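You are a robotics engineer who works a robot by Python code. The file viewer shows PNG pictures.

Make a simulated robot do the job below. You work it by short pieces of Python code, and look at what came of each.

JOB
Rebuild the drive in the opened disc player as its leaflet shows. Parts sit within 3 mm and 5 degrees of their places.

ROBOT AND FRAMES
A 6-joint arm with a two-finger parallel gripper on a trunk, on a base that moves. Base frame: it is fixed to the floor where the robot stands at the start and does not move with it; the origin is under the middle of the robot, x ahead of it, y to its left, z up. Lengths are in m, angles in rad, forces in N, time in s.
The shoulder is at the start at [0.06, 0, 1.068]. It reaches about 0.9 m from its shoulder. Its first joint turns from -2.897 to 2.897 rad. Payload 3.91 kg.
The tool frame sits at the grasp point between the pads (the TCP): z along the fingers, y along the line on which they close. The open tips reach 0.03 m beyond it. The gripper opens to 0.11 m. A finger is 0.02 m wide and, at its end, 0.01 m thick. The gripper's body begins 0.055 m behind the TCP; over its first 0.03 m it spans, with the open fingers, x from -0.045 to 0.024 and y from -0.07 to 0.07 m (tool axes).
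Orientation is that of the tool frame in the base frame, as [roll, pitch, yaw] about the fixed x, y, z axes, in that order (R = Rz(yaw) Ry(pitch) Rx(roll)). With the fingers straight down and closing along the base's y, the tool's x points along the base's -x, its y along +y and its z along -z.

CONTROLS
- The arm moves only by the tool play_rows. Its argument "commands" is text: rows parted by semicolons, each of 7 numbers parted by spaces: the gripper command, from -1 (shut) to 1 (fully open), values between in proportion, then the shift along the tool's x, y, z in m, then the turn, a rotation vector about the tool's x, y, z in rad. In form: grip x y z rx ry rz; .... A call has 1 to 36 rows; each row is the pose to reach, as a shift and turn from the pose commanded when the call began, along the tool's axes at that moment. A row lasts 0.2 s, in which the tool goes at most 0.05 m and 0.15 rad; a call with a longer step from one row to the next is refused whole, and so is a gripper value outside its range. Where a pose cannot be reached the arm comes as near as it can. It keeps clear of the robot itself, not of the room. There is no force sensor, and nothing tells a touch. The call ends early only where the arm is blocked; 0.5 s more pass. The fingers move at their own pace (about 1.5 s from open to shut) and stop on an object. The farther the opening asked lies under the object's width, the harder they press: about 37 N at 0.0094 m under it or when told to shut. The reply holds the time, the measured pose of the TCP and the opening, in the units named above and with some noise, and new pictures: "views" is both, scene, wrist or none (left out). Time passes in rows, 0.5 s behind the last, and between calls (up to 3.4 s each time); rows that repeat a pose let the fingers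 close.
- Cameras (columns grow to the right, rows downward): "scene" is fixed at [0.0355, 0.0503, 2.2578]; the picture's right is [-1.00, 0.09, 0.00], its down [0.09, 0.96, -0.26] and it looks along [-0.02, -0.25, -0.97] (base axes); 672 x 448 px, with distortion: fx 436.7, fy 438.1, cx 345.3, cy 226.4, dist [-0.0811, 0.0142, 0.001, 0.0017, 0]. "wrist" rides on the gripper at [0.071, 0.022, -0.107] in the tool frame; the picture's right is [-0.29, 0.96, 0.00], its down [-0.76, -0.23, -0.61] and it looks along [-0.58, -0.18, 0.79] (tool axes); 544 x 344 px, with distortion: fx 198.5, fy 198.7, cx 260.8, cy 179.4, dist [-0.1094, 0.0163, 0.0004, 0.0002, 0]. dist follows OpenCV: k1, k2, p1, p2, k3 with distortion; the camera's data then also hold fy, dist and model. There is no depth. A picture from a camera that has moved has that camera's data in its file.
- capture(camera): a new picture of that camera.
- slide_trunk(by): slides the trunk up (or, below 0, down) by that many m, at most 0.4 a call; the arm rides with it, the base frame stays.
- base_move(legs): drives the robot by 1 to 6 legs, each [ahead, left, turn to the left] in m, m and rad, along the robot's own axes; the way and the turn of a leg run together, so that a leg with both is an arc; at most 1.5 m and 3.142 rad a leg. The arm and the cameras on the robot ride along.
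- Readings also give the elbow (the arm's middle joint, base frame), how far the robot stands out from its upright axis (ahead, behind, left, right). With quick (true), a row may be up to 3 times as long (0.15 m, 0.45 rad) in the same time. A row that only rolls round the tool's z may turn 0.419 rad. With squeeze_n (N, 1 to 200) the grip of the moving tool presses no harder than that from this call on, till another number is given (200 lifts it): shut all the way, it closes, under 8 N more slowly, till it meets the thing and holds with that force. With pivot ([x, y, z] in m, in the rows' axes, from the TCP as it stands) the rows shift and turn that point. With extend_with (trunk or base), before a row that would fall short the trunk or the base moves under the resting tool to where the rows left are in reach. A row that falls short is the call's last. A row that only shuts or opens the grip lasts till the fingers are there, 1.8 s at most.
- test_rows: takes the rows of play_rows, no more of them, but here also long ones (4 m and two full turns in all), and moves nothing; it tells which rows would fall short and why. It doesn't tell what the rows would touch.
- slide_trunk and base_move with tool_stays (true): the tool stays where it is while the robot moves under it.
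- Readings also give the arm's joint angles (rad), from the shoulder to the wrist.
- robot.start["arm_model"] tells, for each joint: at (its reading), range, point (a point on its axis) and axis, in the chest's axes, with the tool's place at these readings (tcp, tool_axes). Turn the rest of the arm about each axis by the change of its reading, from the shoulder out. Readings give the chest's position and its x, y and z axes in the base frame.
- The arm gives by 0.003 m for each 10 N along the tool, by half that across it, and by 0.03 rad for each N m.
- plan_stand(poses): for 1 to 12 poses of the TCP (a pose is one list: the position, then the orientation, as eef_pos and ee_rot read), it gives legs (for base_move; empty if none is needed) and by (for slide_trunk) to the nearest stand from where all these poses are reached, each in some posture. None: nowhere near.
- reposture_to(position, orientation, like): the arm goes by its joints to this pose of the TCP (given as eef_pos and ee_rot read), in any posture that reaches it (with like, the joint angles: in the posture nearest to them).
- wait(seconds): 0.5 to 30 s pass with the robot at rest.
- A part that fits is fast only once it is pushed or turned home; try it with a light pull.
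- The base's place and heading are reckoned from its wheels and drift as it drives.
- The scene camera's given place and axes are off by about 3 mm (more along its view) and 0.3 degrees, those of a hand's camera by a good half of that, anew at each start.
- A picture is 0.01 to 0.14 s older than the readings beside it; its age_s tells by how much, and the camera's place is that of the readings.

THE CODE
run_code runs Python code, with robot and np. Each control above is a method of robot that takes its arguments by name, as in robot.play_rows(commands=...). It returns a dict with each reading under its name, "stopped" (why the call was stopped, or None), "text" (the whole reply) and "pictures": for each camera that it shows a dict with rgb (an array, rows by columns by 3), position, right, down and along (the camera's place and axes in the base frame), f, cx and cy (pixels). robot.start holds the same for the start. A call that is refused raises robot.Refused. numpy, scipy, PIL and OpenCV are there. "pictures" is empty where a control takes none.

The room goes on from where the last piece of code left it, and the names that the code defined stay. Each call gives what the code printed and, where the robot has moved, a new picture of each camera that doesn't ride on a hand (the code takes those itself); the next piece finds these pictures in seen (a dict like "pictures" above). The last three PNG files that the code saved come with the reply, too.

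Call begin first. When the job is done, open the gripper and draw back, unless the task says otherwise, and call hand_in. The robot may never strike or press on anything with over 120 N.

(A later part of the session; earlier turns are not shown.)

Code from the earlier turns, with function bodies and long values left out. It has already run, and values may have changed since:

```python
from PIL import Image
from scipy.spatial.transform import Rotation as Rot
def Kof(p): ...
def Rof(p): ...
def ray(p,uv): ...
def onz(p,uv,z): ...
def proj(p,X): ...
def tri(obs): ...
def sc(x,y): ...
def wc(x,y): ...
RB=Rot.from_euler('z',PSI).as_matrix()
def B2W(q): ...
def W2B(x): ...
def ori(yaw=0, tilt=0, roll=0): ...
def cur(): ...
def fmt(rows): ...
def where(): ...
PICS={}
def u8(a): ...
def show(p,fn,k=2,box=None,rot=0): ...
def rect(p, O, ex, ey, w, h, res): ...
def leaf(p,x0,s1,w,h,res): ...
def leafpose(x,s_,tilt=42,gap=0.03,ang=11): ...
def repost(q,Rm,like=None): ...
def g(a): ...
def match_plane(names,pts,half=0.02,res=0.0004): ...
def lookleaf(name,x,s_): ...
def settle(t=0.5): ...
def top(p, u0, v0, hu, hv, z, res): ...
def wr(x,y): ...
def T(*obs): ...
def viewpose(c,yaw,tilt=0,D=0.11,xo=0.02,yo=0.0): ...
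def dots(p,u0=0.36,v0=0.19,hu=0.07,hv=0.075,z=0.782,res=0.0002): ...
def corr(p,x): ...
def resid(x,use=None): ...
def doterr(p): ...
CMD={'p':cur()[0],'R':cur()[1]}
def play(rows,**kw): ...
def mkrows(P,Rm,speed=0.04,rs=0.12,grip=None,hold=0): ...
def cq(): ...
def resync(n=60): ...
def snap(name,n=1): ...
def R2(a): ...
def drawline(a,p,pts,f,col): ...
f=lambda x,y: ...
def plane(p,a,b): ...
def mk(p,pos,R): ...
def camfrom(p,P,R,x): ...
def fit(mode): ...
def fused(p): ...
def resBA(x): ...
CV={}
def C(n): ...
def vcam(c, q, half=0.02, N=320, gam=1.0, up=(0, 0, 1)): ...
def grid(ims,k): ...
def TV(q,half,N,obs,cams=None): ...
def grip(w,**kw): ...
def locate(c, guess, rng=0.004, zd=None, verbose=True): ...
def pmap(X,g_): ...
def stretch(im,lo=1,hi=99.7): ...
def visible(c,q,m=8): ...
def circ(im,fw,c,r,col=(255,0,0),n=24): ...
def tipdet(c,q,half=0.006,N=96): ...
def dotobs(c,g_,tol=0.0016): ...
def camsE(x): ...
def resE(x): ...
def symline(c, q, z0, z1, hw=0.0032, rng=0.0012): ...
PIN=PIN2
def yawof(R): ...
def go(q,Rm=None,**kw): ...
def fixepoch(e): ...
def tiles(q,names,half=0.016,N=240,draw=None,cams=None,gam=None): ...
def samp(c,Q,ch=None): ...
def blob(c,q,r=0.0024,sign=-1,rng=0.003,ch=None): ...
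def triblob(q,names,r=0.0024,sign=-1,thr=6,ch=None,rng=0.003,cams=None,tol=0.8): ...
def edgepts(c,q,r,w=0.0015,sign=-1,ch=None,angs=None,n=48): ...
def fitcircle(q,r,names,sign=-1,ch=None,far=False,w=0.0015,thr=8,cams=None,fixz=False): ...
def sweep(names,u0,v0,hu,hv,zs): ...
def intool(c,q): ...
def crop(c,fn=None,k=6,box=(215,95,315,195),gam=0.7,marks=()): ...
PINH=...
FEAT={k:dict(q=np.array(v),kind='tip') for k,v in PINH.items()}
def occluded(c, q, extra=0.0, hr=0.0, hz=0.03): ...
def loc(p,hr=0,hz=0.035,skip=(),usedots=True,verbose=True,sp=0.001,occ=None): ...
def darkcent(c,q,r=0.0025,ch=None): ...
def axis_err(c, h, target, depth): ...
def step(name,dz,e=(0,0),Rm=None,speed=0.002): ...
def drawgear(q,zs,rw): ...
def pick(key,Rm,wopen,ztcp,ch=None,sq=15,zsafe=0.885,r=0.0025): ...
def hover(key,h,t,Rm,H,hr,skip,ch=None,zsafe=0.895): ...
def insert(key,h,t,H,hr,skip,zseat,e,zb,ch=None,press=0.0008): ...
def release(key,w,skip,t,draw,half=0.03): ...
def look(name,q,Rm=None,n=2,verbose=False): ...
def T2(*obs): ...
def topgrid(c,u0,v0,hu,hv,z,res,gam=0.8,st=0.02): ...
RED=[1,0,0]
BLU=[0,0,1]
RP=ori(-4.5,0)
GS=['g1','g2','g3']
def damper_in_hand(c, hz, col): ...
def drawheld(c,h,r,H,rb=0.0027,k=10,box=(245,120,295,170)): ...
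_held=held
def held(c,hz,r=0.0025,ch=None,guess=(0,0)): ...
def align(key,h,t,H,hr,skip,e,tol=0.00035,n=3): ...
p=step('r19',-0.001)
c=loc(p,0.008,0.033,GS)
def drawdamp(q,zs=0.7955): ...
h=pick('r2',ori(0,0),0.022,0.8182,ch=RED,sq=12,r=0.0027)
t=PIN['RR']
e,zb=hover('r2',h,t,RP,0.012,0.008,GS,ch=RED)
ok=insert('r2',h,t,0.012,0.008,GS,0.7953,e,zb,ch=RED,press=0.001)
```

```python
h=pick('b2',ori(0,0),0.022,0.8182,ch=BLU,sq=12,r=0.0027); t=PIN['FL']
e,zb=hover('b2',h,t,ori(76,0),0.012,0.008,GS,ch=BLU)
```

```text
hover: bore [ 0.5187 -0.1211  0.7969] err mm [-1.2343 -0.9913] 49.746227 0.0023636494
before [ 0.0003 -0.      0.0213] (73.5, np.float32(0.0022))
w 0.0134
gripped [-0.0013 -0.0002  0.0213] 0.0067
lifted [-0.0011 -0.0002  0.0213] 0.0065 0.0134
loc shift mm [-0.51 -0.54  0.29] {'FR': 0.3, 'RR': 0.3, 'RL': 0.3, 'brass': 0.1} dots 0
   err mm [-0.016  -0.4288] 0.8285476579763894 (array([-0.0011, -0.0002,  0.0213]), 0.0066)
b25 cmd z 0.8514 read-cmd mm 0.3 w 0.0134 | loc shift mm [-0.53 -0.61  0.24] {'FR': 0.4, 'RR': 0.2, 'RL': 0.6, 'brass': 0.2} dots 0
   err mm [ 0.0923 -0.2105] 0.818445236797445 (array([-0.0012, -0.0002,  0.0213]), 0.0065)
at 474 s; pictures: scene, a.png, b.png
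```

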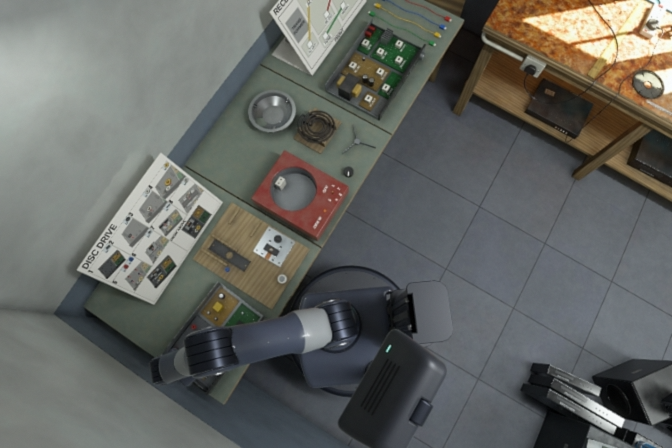

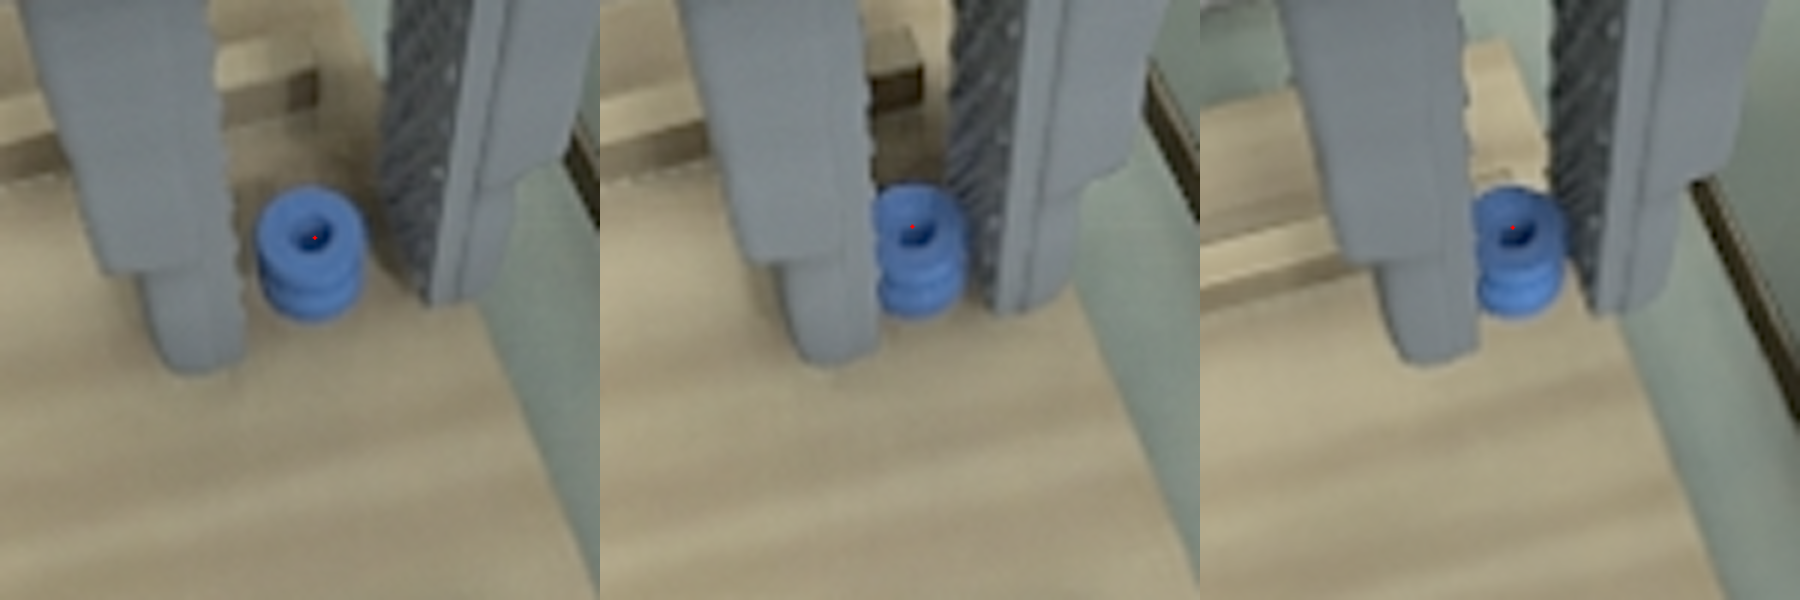

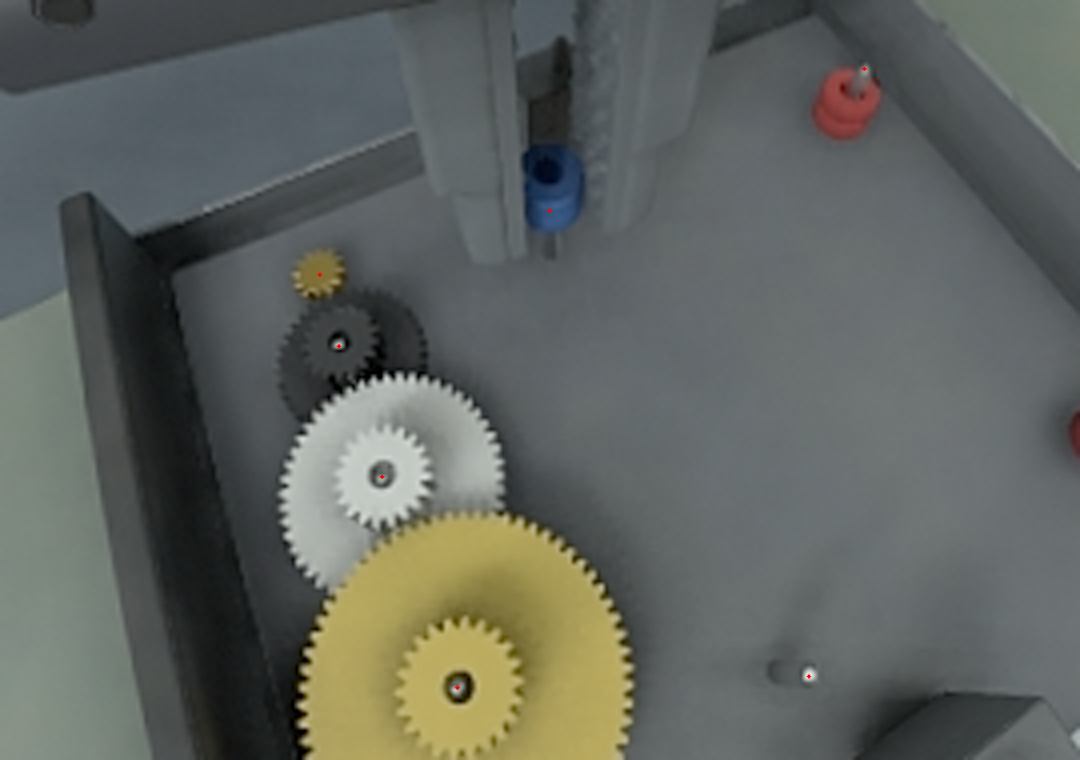

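```python
ok=insert('b2',h,t,0.012,0.008,GS,0.7953,e*0.5,zb,ch=BLU,press=0.001)
if ok: Image.fromarray(release('b2',0.020,GS,t,drawdamp(t),0.025)).save('c.png')
```

```text
b26 cmd z 0.8453 read-cmd mm 0.3 w 0.0134 | loc shift mm [-0.3  -0.65  0.25] {'FR': 0.4, 'RR': 0.2, 'RL': 0.3, 'brass': 0.3} dots 0
   err mm [-0.2927  0.0083] zb 0.8124 (array([-0.0013, -0.0002,  0.0213]), 0.0066)
b27 cmd z 0.8368 read-cmd mm 0.6 w 0.0134 | loc shift mm [-0.09 -0.09  0.67] {'FR': 0.4, 'RR': 0.4, 'RL': 0.4, 'brass': 0.2} dots 0
   err mm [-0.2229 -0.2271] zb 0.8043 (array([-0.0011, -0.0002,  0.0213]), 0.0065)
b28 cmd z 0.8267 read-cmd mm 1.2 w 0.0134 | loc shift mm [-0.13 -0.01  0.98] {'FR': 0.4, 'RR': 0.3, 'RL': 0.6, 'brass': 0.1} dots 0
   err mm [-0.2432 -0.7153] zb 0.7948 (array([ 0.    , -0.0002,  0.0213]), 0.0054)
0.0201
loc shift mm [-0.57 -0.52  0.07] {'FL': 0.2, 'FR': 0.3, 'RR': 0.1} dots 0
at 485 s; pictures: scene, a.png, c.png
```

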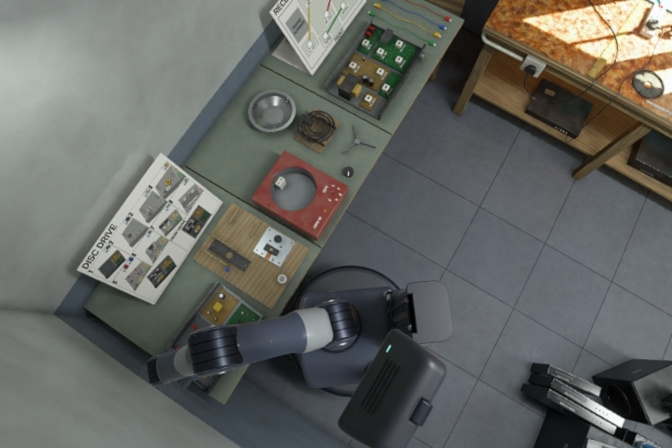

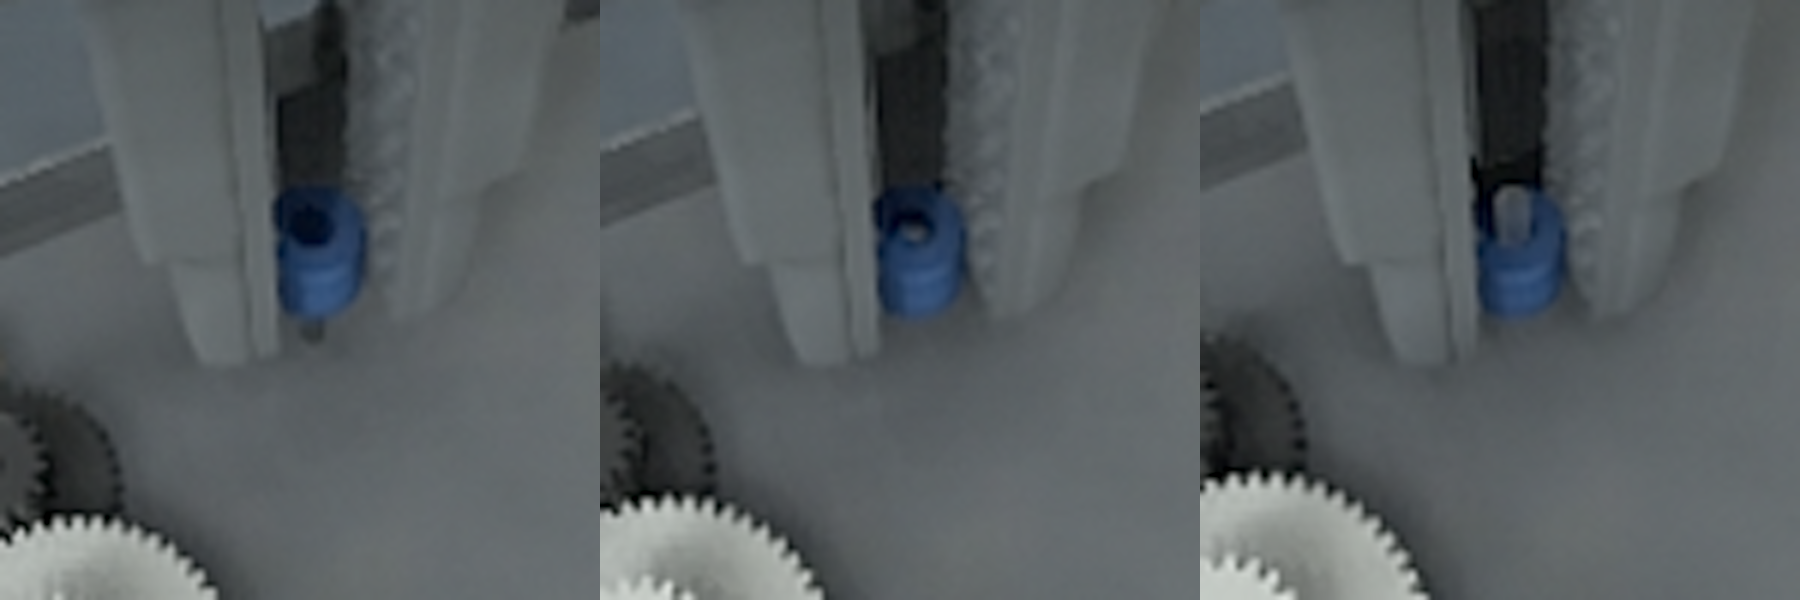

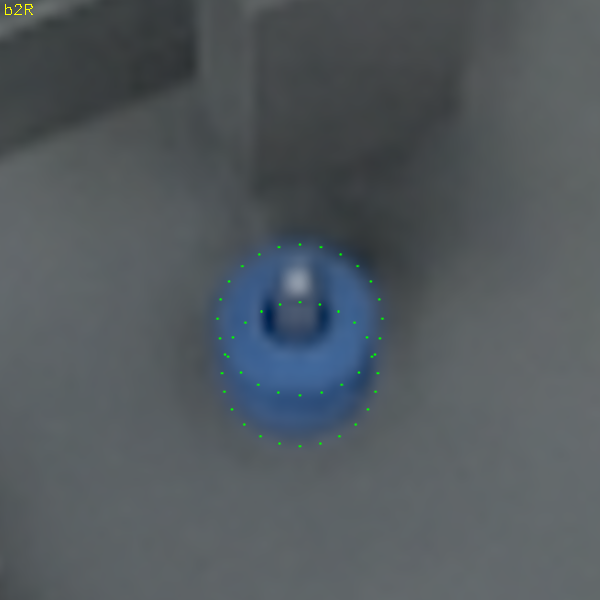

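```python
h=pick('b1',ori(125,0),0.021,0.8182,ch=BLU,sq=12,r=0.0027); t=PIN['FR']
e,zb=hover('b1',h,t,ori(103,0),0.012,0.008,GS,ch=BLU)
```

```text
hover: bore [0.4625 0.0664 0.7969] err mm [-0.5169 -0.1676] 26.897264 0.002738188
before [-0.0006 -0.0002  0.0213] (31.9, np.float32(0.0028))
w 0.0131
gripped [ 0.0002 -0.0002  0.0213] 0.0066
lifted [ 0.0002 -0.0002  0.0213] 0.0066 0.0131
loc shift mm [-0.58  0.93 -0.17] {'RR': 0.5} dots 11
   err mm [ 0.2355 -0.7713] 0.8282044403452767 (array([ 0.0002, -0.0002,  0.0213]), 0.0066)
b15 cmd z 0.8518 read-cmd mm 0.2 w 0.0131 | loc shift mm [-0.69  0.52 -0.15] {'RR': 0.2} dots 11
   err mm [0.1647 0.0708] 0.818459111747299 (array([ 0.0002, -0.0002,  0.0213]), 0.0065)
at 506 s; pictures: scene, a.png, b.png
```

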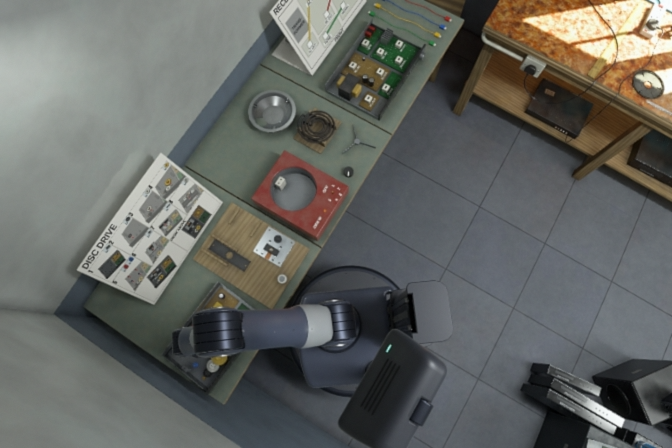

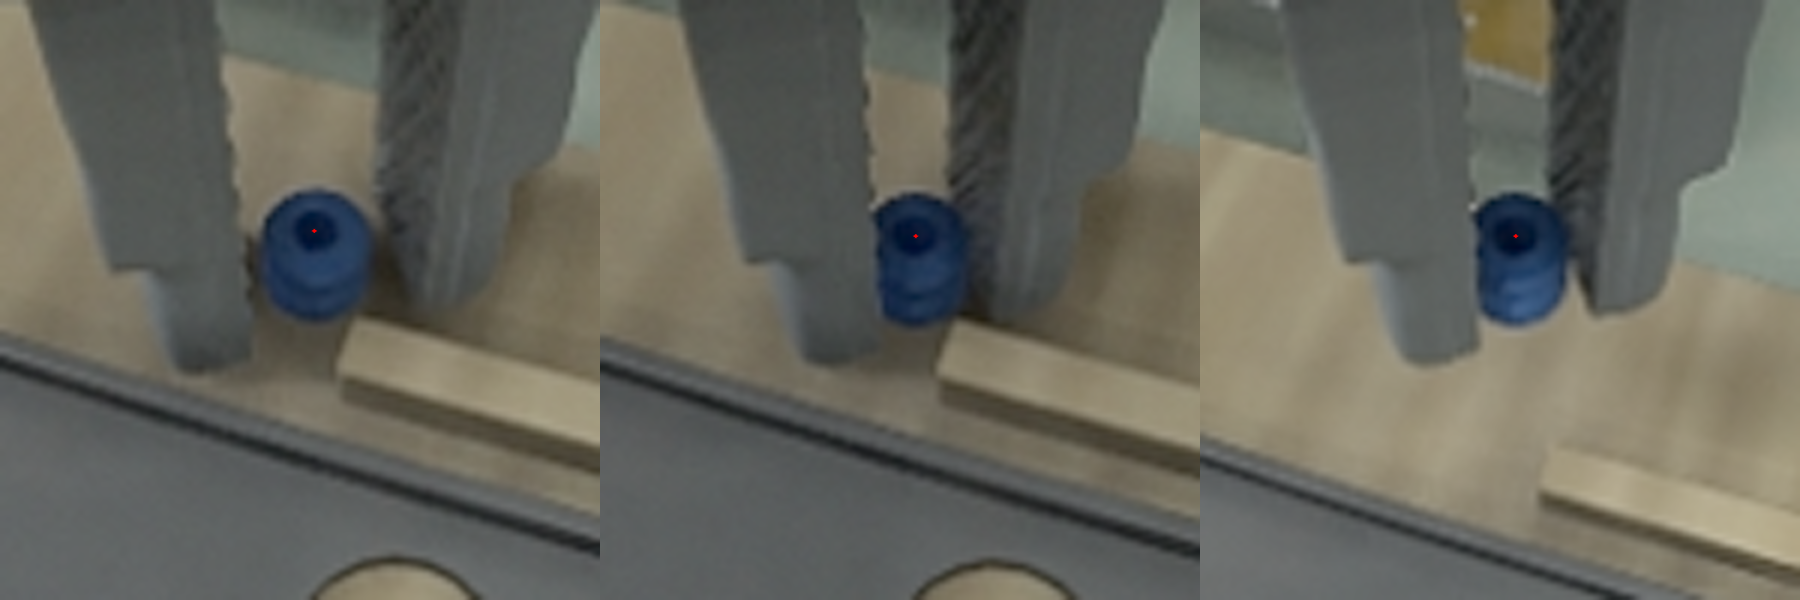

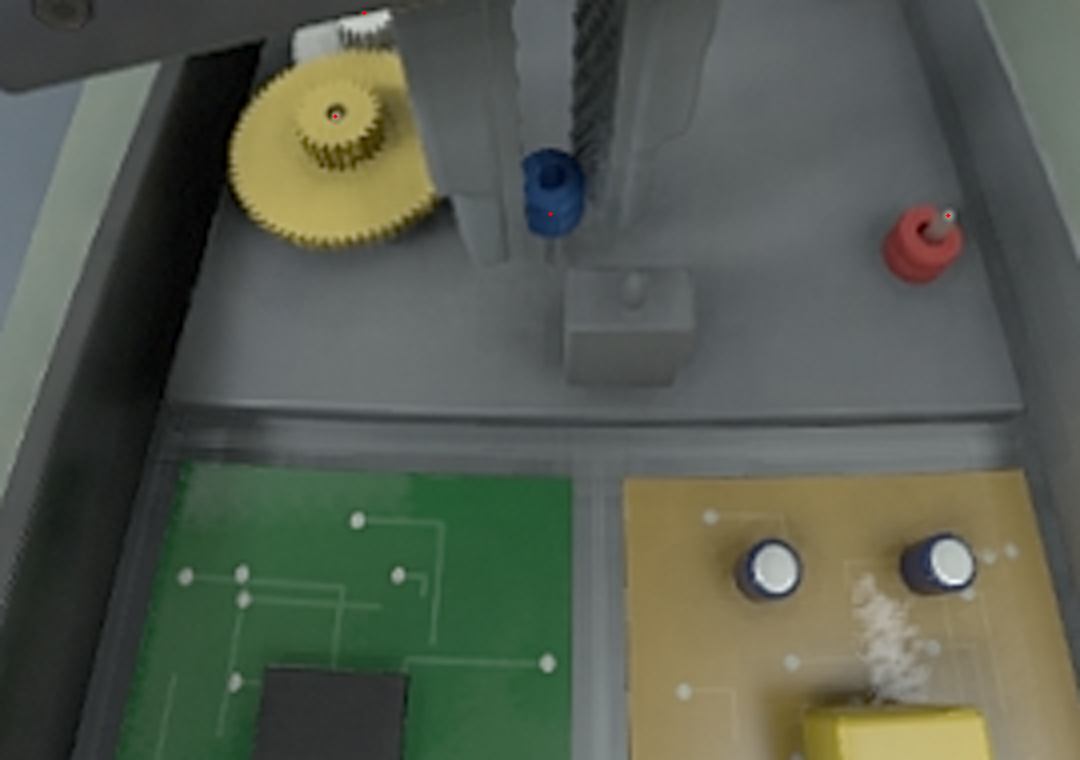

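```python
ok=insert('b1',h,t,0.012,0.008,GS,0.7953,e*0.5,zb,ch=BLU,press=0.001)
if ok:
    Image.fromarray(release('b1',0.020,GS,t,drawdamp(t),0.025)).save('b.png')
    ims=tiles([0.375,-0.08,0.795],['H1','H2','H5','H6','H7','H14'],0.065,560,gam=0.7)
    grid(ims,3).save('c.png')
```

```text
b16 cmd z 0.8458 read-cmd mm 1.5 w 0.0131 | loc shift mm [-0.19  0.47  0.42] {'RR': 0.5} dots 11
   err mm [-0.0538  0.2914] zb 0.8134 (array([ 0.0001, -0.0002,  0.0213]), 0.0066)
b17 cmd z 0.8362 read-cmd mm 0.1 w 0.0131 | loc shift mm [-0.32  0.37  0.46] {'RR': 0.2} dots 10
   err mm [-0.243   0.0698] zb 0.8034 (array([ 0.0002, -0.0002,  0.0213]), 0.0066)
b18 cmd z 0.8271 read-cmd mm 1.0 w 0.0131 | loc shift mm [-0.36  0.78  0.63] {'RR': 0.2} dots 10
   err mm [ 0.0409 -0.044 ] zb 0.7947 (array([ 0.0005, -0.0002,  0.0213]), 0.0063)
0.0201
loc shift mm [-0.1   0.79 -0.02] {'FR': 0.3, 'RR': 0.2} dots 11
at 517 s; pictures: scene, a.png, b.png, c.png
```

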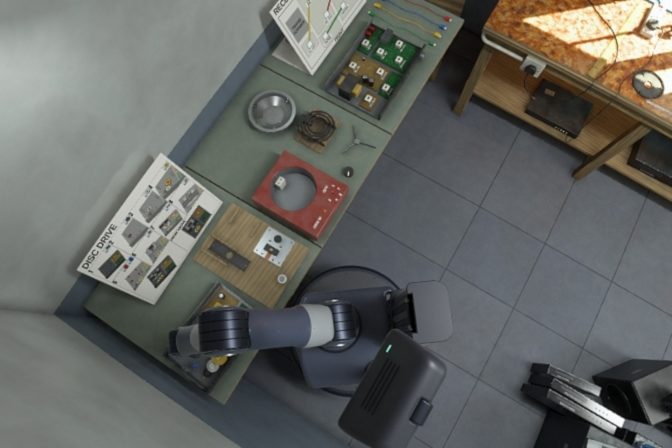

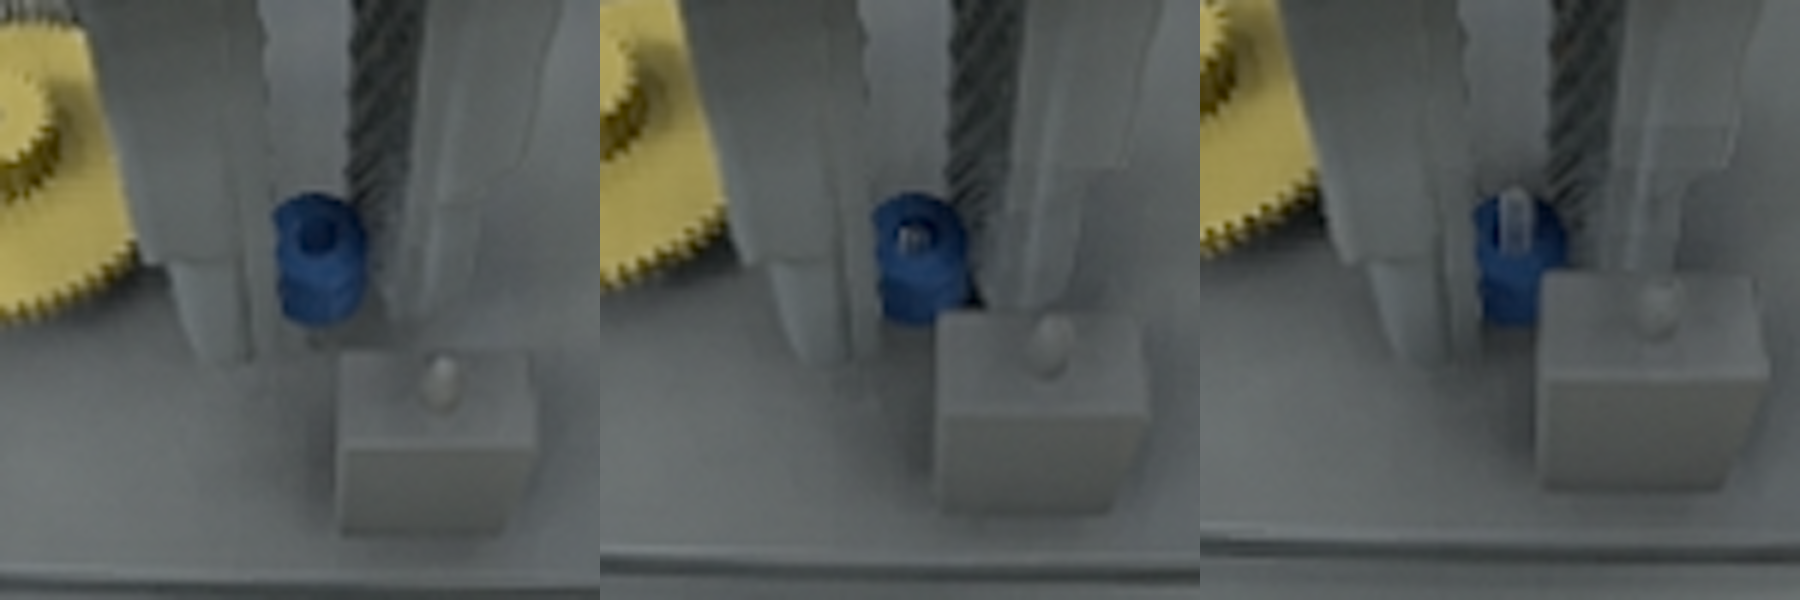

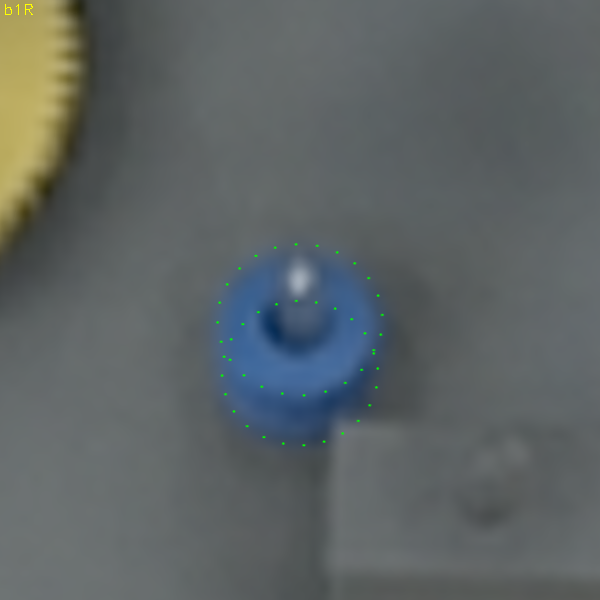

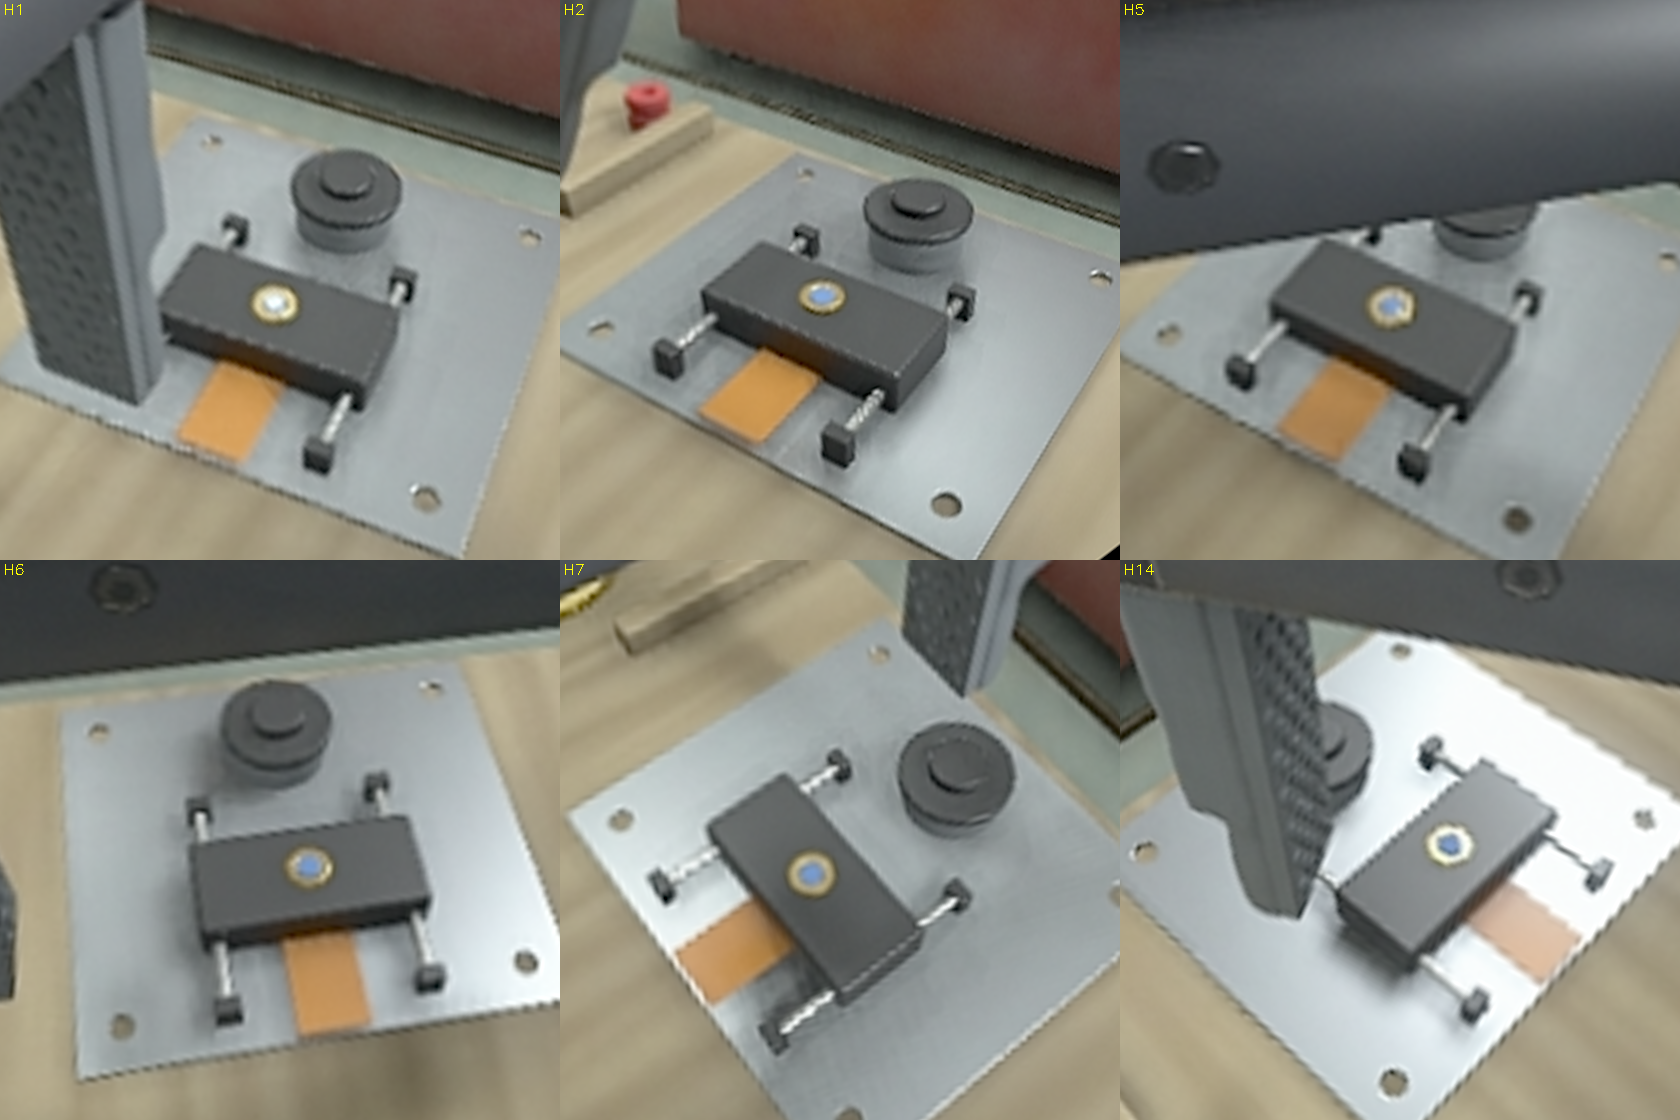

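```python
go([cq()[0],cq()[1],0.90]); go([0.38,-0.05,0.90],ori(90,0),grip=1); grip(0.11,squeeze_n=200)
V=[([0.375,-0.07,0.875],90,0),([0.375,-0.05,0.865],90,0),([0.385,-0.075,0.865],0,0),([0.36,-0.075,0.865],0,0),([0.375,-0.09,0.865],-90,0),([0.375,-0.07,0.865],-140,0),([0.375,-0.07,0.865],45,0),([0.375,-0.07,0.865],130,0)]
Kn=['K%d'%i for i in range(len(V))]
for n,(q,yaw,tilt) in zip(Kn,V): look(n,q,ori(yaw,tilt),2)
resync()
for n in Kn: CV[n]=C(n)
grid([topgrid(CV[n],0.375,-0.08,0.065,0.06,0.787,0.0003) for n in Kn],4).save('a.png')
```

```text
resync rot [0.0011 0.     0.0007] shift here [ 0.0001 -0.0001  0.    ] n 60
at 545 s; pictures: scene, a.png
```

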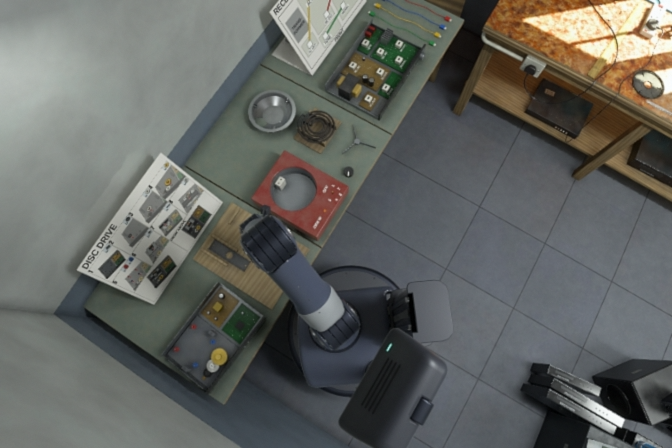

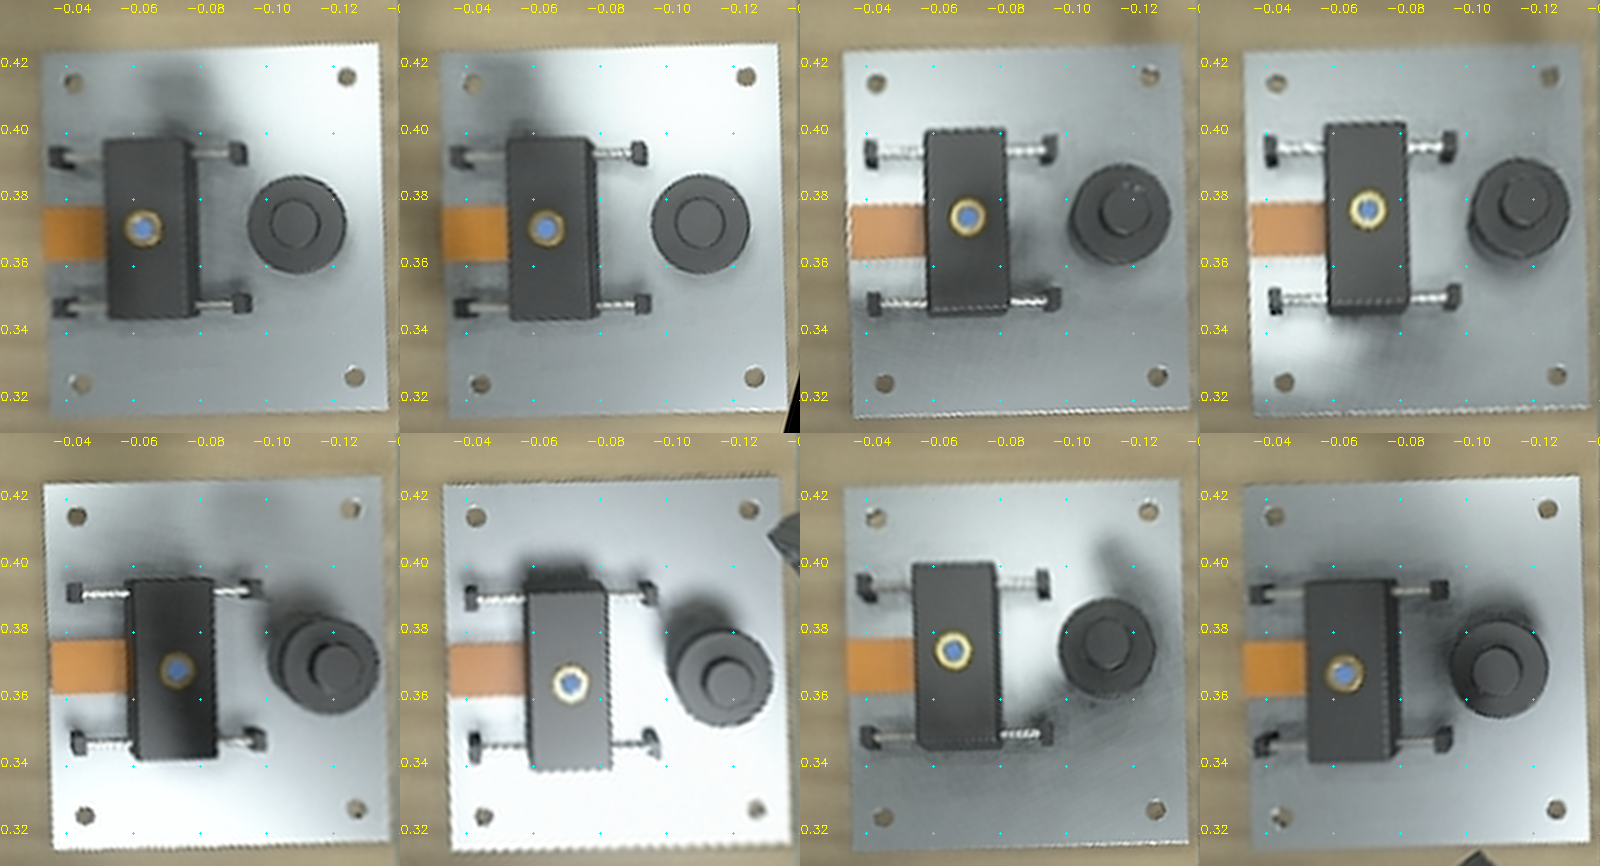

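```python
DK={}
for k,q in [('RR',[0.415,-0.0428,0.787]),('FR',[0.4168,-0.1245,0.787]),('RL',[0.325,-0.045,0.787]),('FL',[0.327,-0.127,0.787])]:
    print(k,end=' '); DK[k]=triblob(q,Kn,r=0.0028,ch=[-0.6,0,1.0],thr=4)
print('lens',end=' '); DK['lens']=triblob([0.3703,-0.0685,0.80],Kn,r=0.003,sign=1,ch=[-1,0,1],rng=0.004)
DK['sp'],_=fitcircle([0.3715,-0.1115,0.80],0.0135,Kn,+1,far=True,w=0.002)
for a,b in [('RL','RR'),('FL','FR'),('FL','RL'),('FR','RR')]:
    d1=(DK[b]-DK[a])[:2]; d2=(PIN[b]-PIN[a])[:2]; print(a,b,np.linalg.norm(d1).round(4),np.linalg.norm(d2).round(4),np.degrees(np.arctan2(d1[1],d1[0])).round(2),np.degrees(np.arctan2(d2[1],d2[0])).round(2))
ZS=0.798
grid([topgrid(CV[n],0.372,-0.08,0.04,0.055,ZS,0.00022,st=0.01) for n in Kn[:6]],3).save('a.png')
```

```text
RR [ 0.4145 -0.0428  0.7875] 8 rms 0.42
FR [ 0.4166 -0.1244  0.7875] 8 rms 0.47
RL [ 0.3248 -0.0453  0.7875] 8 rms 0.47
FL [ 0.3268 -0.1268  0.7872] 8 rms 0.39
lens [ 0.3703 -0.0689  0.8007] 8 rms 0.43
circle [ 0.3716 -0.1118  0.7997] r 0.0138 240 mad 0.20
RL RR 0.0898 0.0894 1.58 -94.85
FL FR 0.0898 0.0894 1.53 -94.81
FL RL 0.0816 0.0815 91.44 -4.7
FR RR 0.0817 0.0814 91.42 -4.7
at 545 s; pictures: a.png
```

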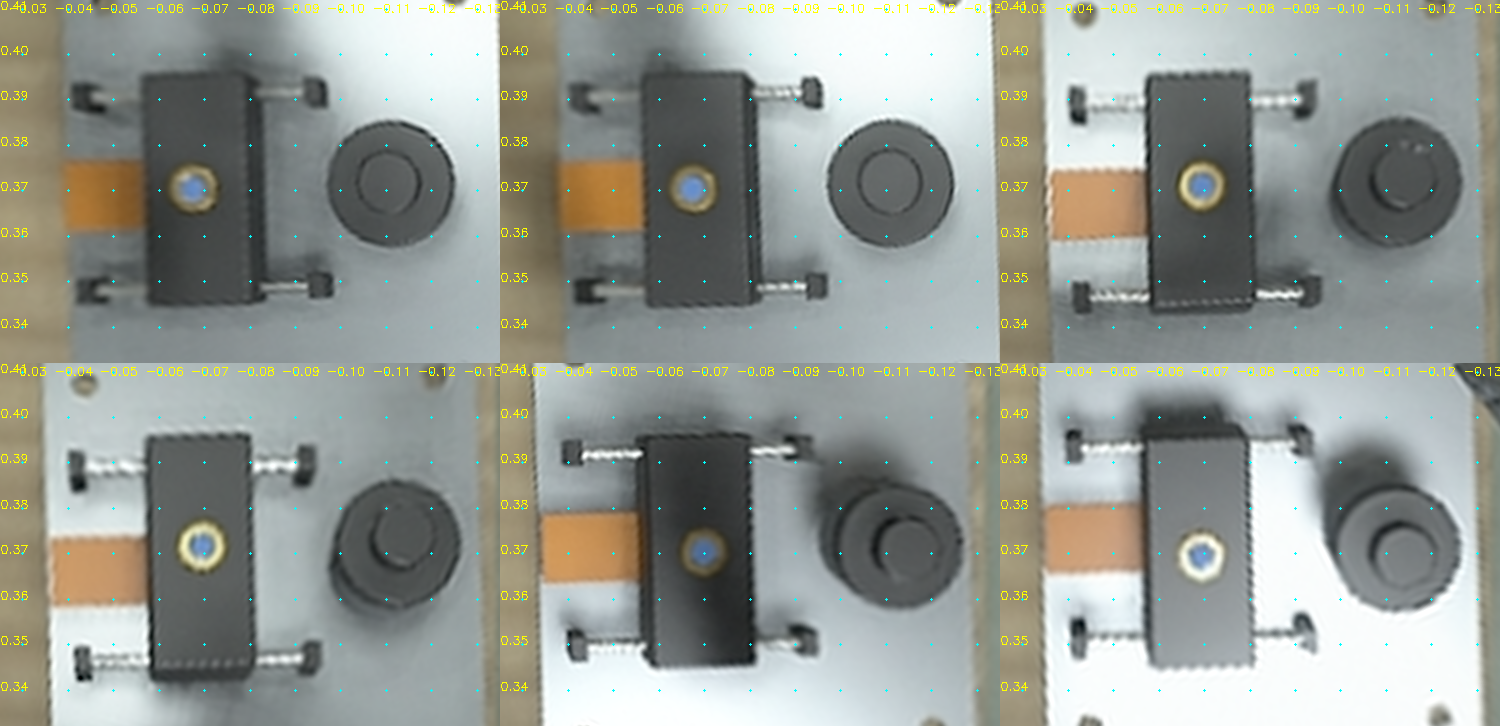

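```python
RD=ori(91.5,0); q=DK['lens']
go([q[0],q[1],0.865],RD); grip(0.062)
p=look('d0',[q[0],q[1],0.836],RD); c=C(p)
x,s=blob(c,q,0.003,1,0.003,[-1,0,1]); e,_=axis_err(c,[0,0,intool(c,x)[2]],x,0); print(x,s,e*1e3)
go([*(cq()[:2]+0.8*e),0.8195],RD,speed=0.005); settle()
def deckhand(c,zt,keys=('FL','FR','lens'),H=None):
    out={}
    for k in keys:
        g_=W2B(c['P']+c['Rt']@(H or DH)[k])
        x,s=blob(c,g_,0.003,1,0.002,[-1,0,1]) if k=='lens' else blob(c,g_,0.0028,-1,0.002,[-0.6,0,1.0])
        out[k]=intool(c,x); print('  ',k,out[k],round(float(s),1),end='')
    print(); return out
c=C(snap('d1',2)); DH={k:intool(c,v) for k,v in DK.items()}; print({k:v.round(4) for k,v in DH.items()}); deckhand(c,0)
bx=(170,20,370,190); i1=crop(c,k=4,box=bx)
print('w',grip(0,squeeze_n=40)); c=C(snap('d2',2)); d2=deckhand(c,0); i2=crop(c,k=4,box=bx)
go(cq()+[0,0,0.006],speed=0.002,log=False); settle(); c=C(snap('d3',2)); d3=deckhand(c,0); i3=crop(c,k=4,box=bx)
grid([i1,i2,i3],3).resize((1800,510)).save('a.png')
```

```text
[ 0.3701 -0.0694  0.8007] 72.740074 [-0.1849 -0.8084]
{'RR': array([-0.0254, -0.045 ,  0.0321]), 'FR': array([ 0.0562, -0.045 ,  0.0324]), 'RL': array([-0.0252,  0.0448,  0.032 ]), 'FL': array([0.0564, 0.0448, 0.0326]), 'lens': array([-0.0004, -0.0001,  0.019 ]), 'sp': array([ 0.0425, -0.0003,  0.0201])}
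   FL [0.0564 0.045  0.0326] 50.7   FR [ 0.0561 -0.0446  0.0324] 71.6   lens [-0.0002  0.0002  0.019 ] 68.2
w 0.0515
   FL [0.0571 0.0449 0.0326] 51.5   FR [ 0.0568 -0.0449  0.0324] 72.0   lens [ 0.0003 -0.      0.019 ] 62.5
   FL [0.0571 0.0448 0.0326] 66.6   FR [ 0.0568 -0.0448  0.0324] 71.8   lens [ 0.0003 -0.      0.019 ] 66.8
at 555 s; pictures: scene, a.png
```

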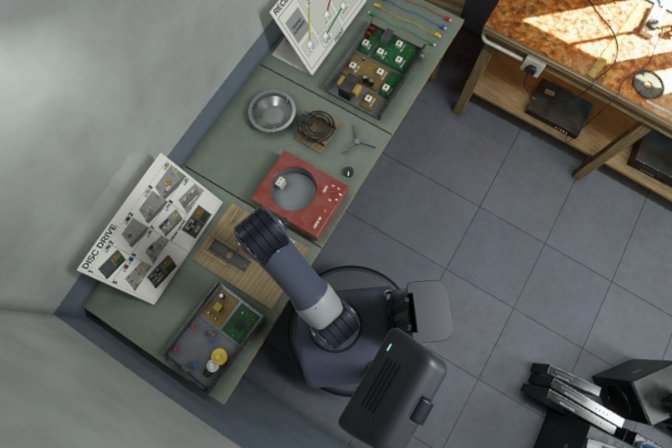

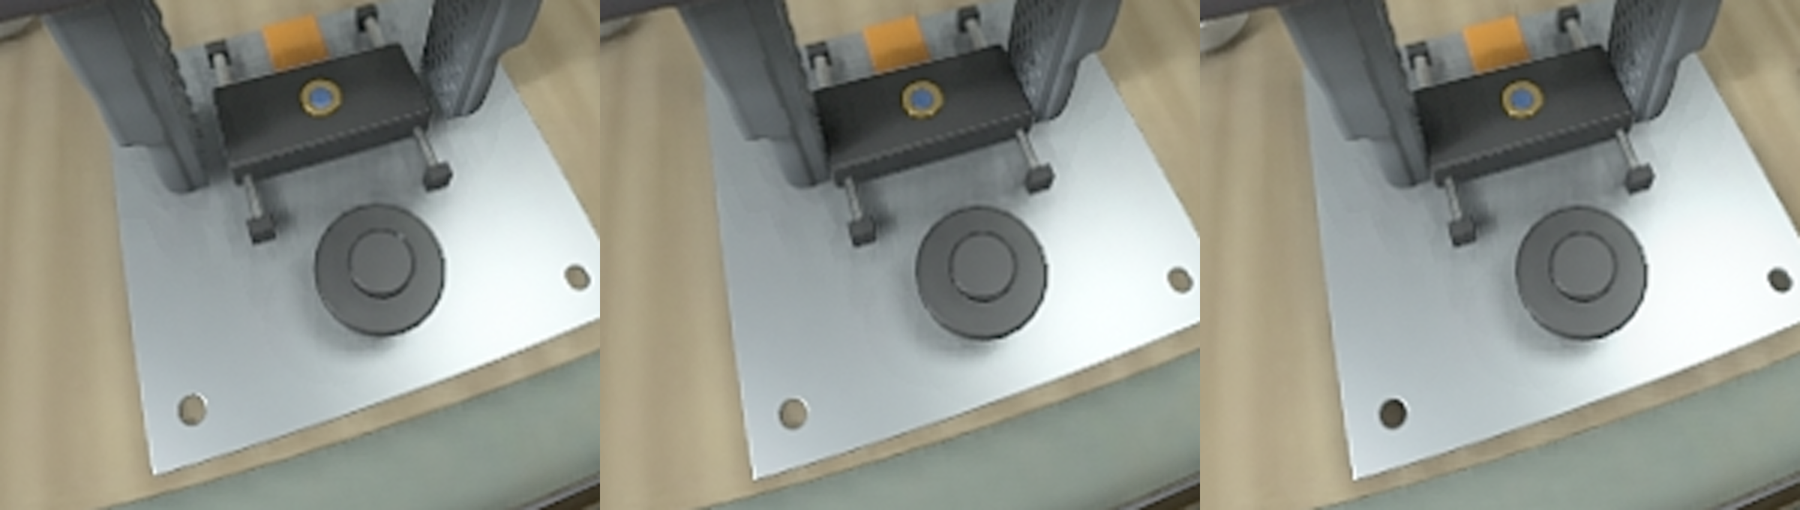

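```python
def rigid2(A,B):
    A=np.array(A);B=np.array(B);a=A-A.mean(0);b=B-B.mean(0)
    th=np.arctan2((a[:,0]*b[:,1]-a[:,1]*b[:,0]).sum(),(a*b).sum()); return th,B.mean(0)-R2(th)@A.mean(0)
ks=['FL','FR','lens']; th,tt=rigid2([DH[k][:2] for k in ks],[d3[k][:2] for k in ks]); print(np.degrees(th),tt)
DH={k:np.r_[R2(th)@v[:2]+tt,v[2]] for k,v in DH.items()}; HK=['FL','FR','RL','RR']
def fit_err(c,H,T,keys):
    cur_=np.array([W2B(c['P']+c['Rt']@H[k]) for k in keys]); tg=np.array([T[k][:2] for k in keys]); P=W2B(c['P'])[:2]
    th,tt=rigid2(cur_[:,:2]-P,tg-P)
    print('   errs mm',((tg-cur_[:,:2])*1e3).round(1).tolist(),'z',cur_[:,2].round(4),'move',(tt*1e3).round(2),'deg %.2f'%np.degrees(th))
    return tt,th,cur_[:,2].mean()
def occ_deck(c,q):
    o=c['Rt'].T@(c['position']-c['P']); x=intool(c,q); y=o+(x-o)*(0.032-o[2])/(x[2]-o[2])
    return x[2]>0.03 and -0.04<y[0]<0.07 and abs(y[1])<0.06
def turned(th): return Rot.from_rotvec([0,0,th]).as_matrix()@CMD['R']
go([cq()[0],cq()[1],0.905],speed=0.015,log=False)
go([0.39,0.12,0.905],ori(40,0),speed=0.025,rs=0.08,log=False)
RT=ori(-4.77,0); cen=np.mean([PIN[k] for k in HK],0); off=(RB.T@RT)@np.mean([DH[k] for k in HK],0); qT=cen-off; print(qT)
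go([qT[0],qT[1],0.905],RT,speed=0.025,rs=0.08,log=False)
p=look('d4',[qT[0],qT[1],0.88],RT); c=loc(p,skip=GS,occ=occ_deck); deckhand(c,0); tt,th,zp=fit_err(c,DH,PIN,HK)
crop(c,'a.png',k=4,box=(130,0,480,200),marks=[f['q'] for f in FEAT.values()])
```

```text
-0.04426256113527103 [0.0007 0.0001]
[0.426  0.3278 0.8485]
loc shift mm [-1.    0.04  0.31] {} dots 23
   FL [0.0568 0.0449 0.0326] 14.0   FR [ 0.0569 -0.0449  0.0324] 36.4   lens [ 0.0004 -0.0001  0.019 ] 81.2
   errs mm [[1.4, 0.2], [1.1, 0.5], [1.3, 0.2], [0.9, 0.6]] z [0.8475 0.8476 0.8482 0.848 ] move [1.17 0.33] deg -0.12
at 564 s; pictures: scene, a.png
```

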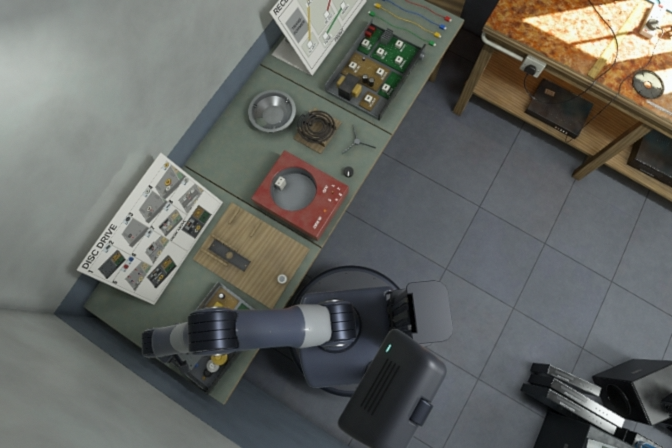

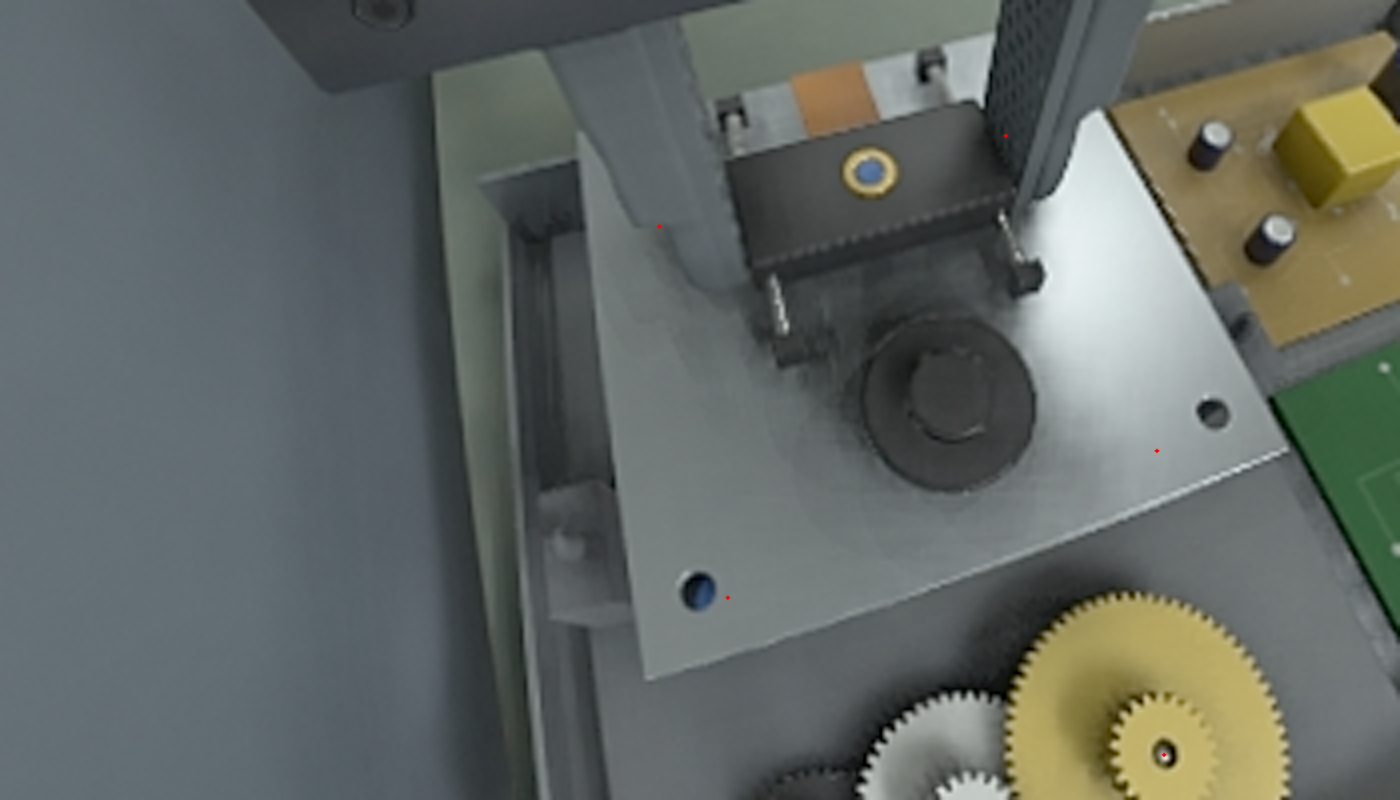

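```python
def holeview(c,H,keys,T,half=0.008,N=400):
    ims=[]
    for k in keys:
        q=W2B(c['P']+c['Rt']@H[k]); im,fw,bw=vcam(c,q,half,N,0.7); circ(im,fw,T[k],0.0001,(0,255,0)); circ(im,fw,q,0.0029); ims.append(im)
    return ims
p=step('d5',0.8205-zp,tt*0.9,turned(th*0.8),speed=0.004); c=loc(p,skip=GS,occ=occ_deck); tt,th,zp=fit_err(c,DH,PIN,HK)
grid(holeview(c,DH,['FL','FR'],PINH),2).save('a.png')
crop(c,'b.png',k=4,box=(130,0,480,200))
```

```text
d5 cmd z 0.8527 read-cmd mm -0.4 w 0.0515 | loc shift mm [-0.8   0.82  0.45] {} dots 22
   errs mm [[-0.1, -1.3], [-0.4, -1.0], [-0.2, -1.3], [-0.6, -0.9]] z [0.8204 0.8205 0.8211 0.8209] move [-0.32 -1.13] deg -0.11
at 566 s; pictures: scene, a.png, b.png
```

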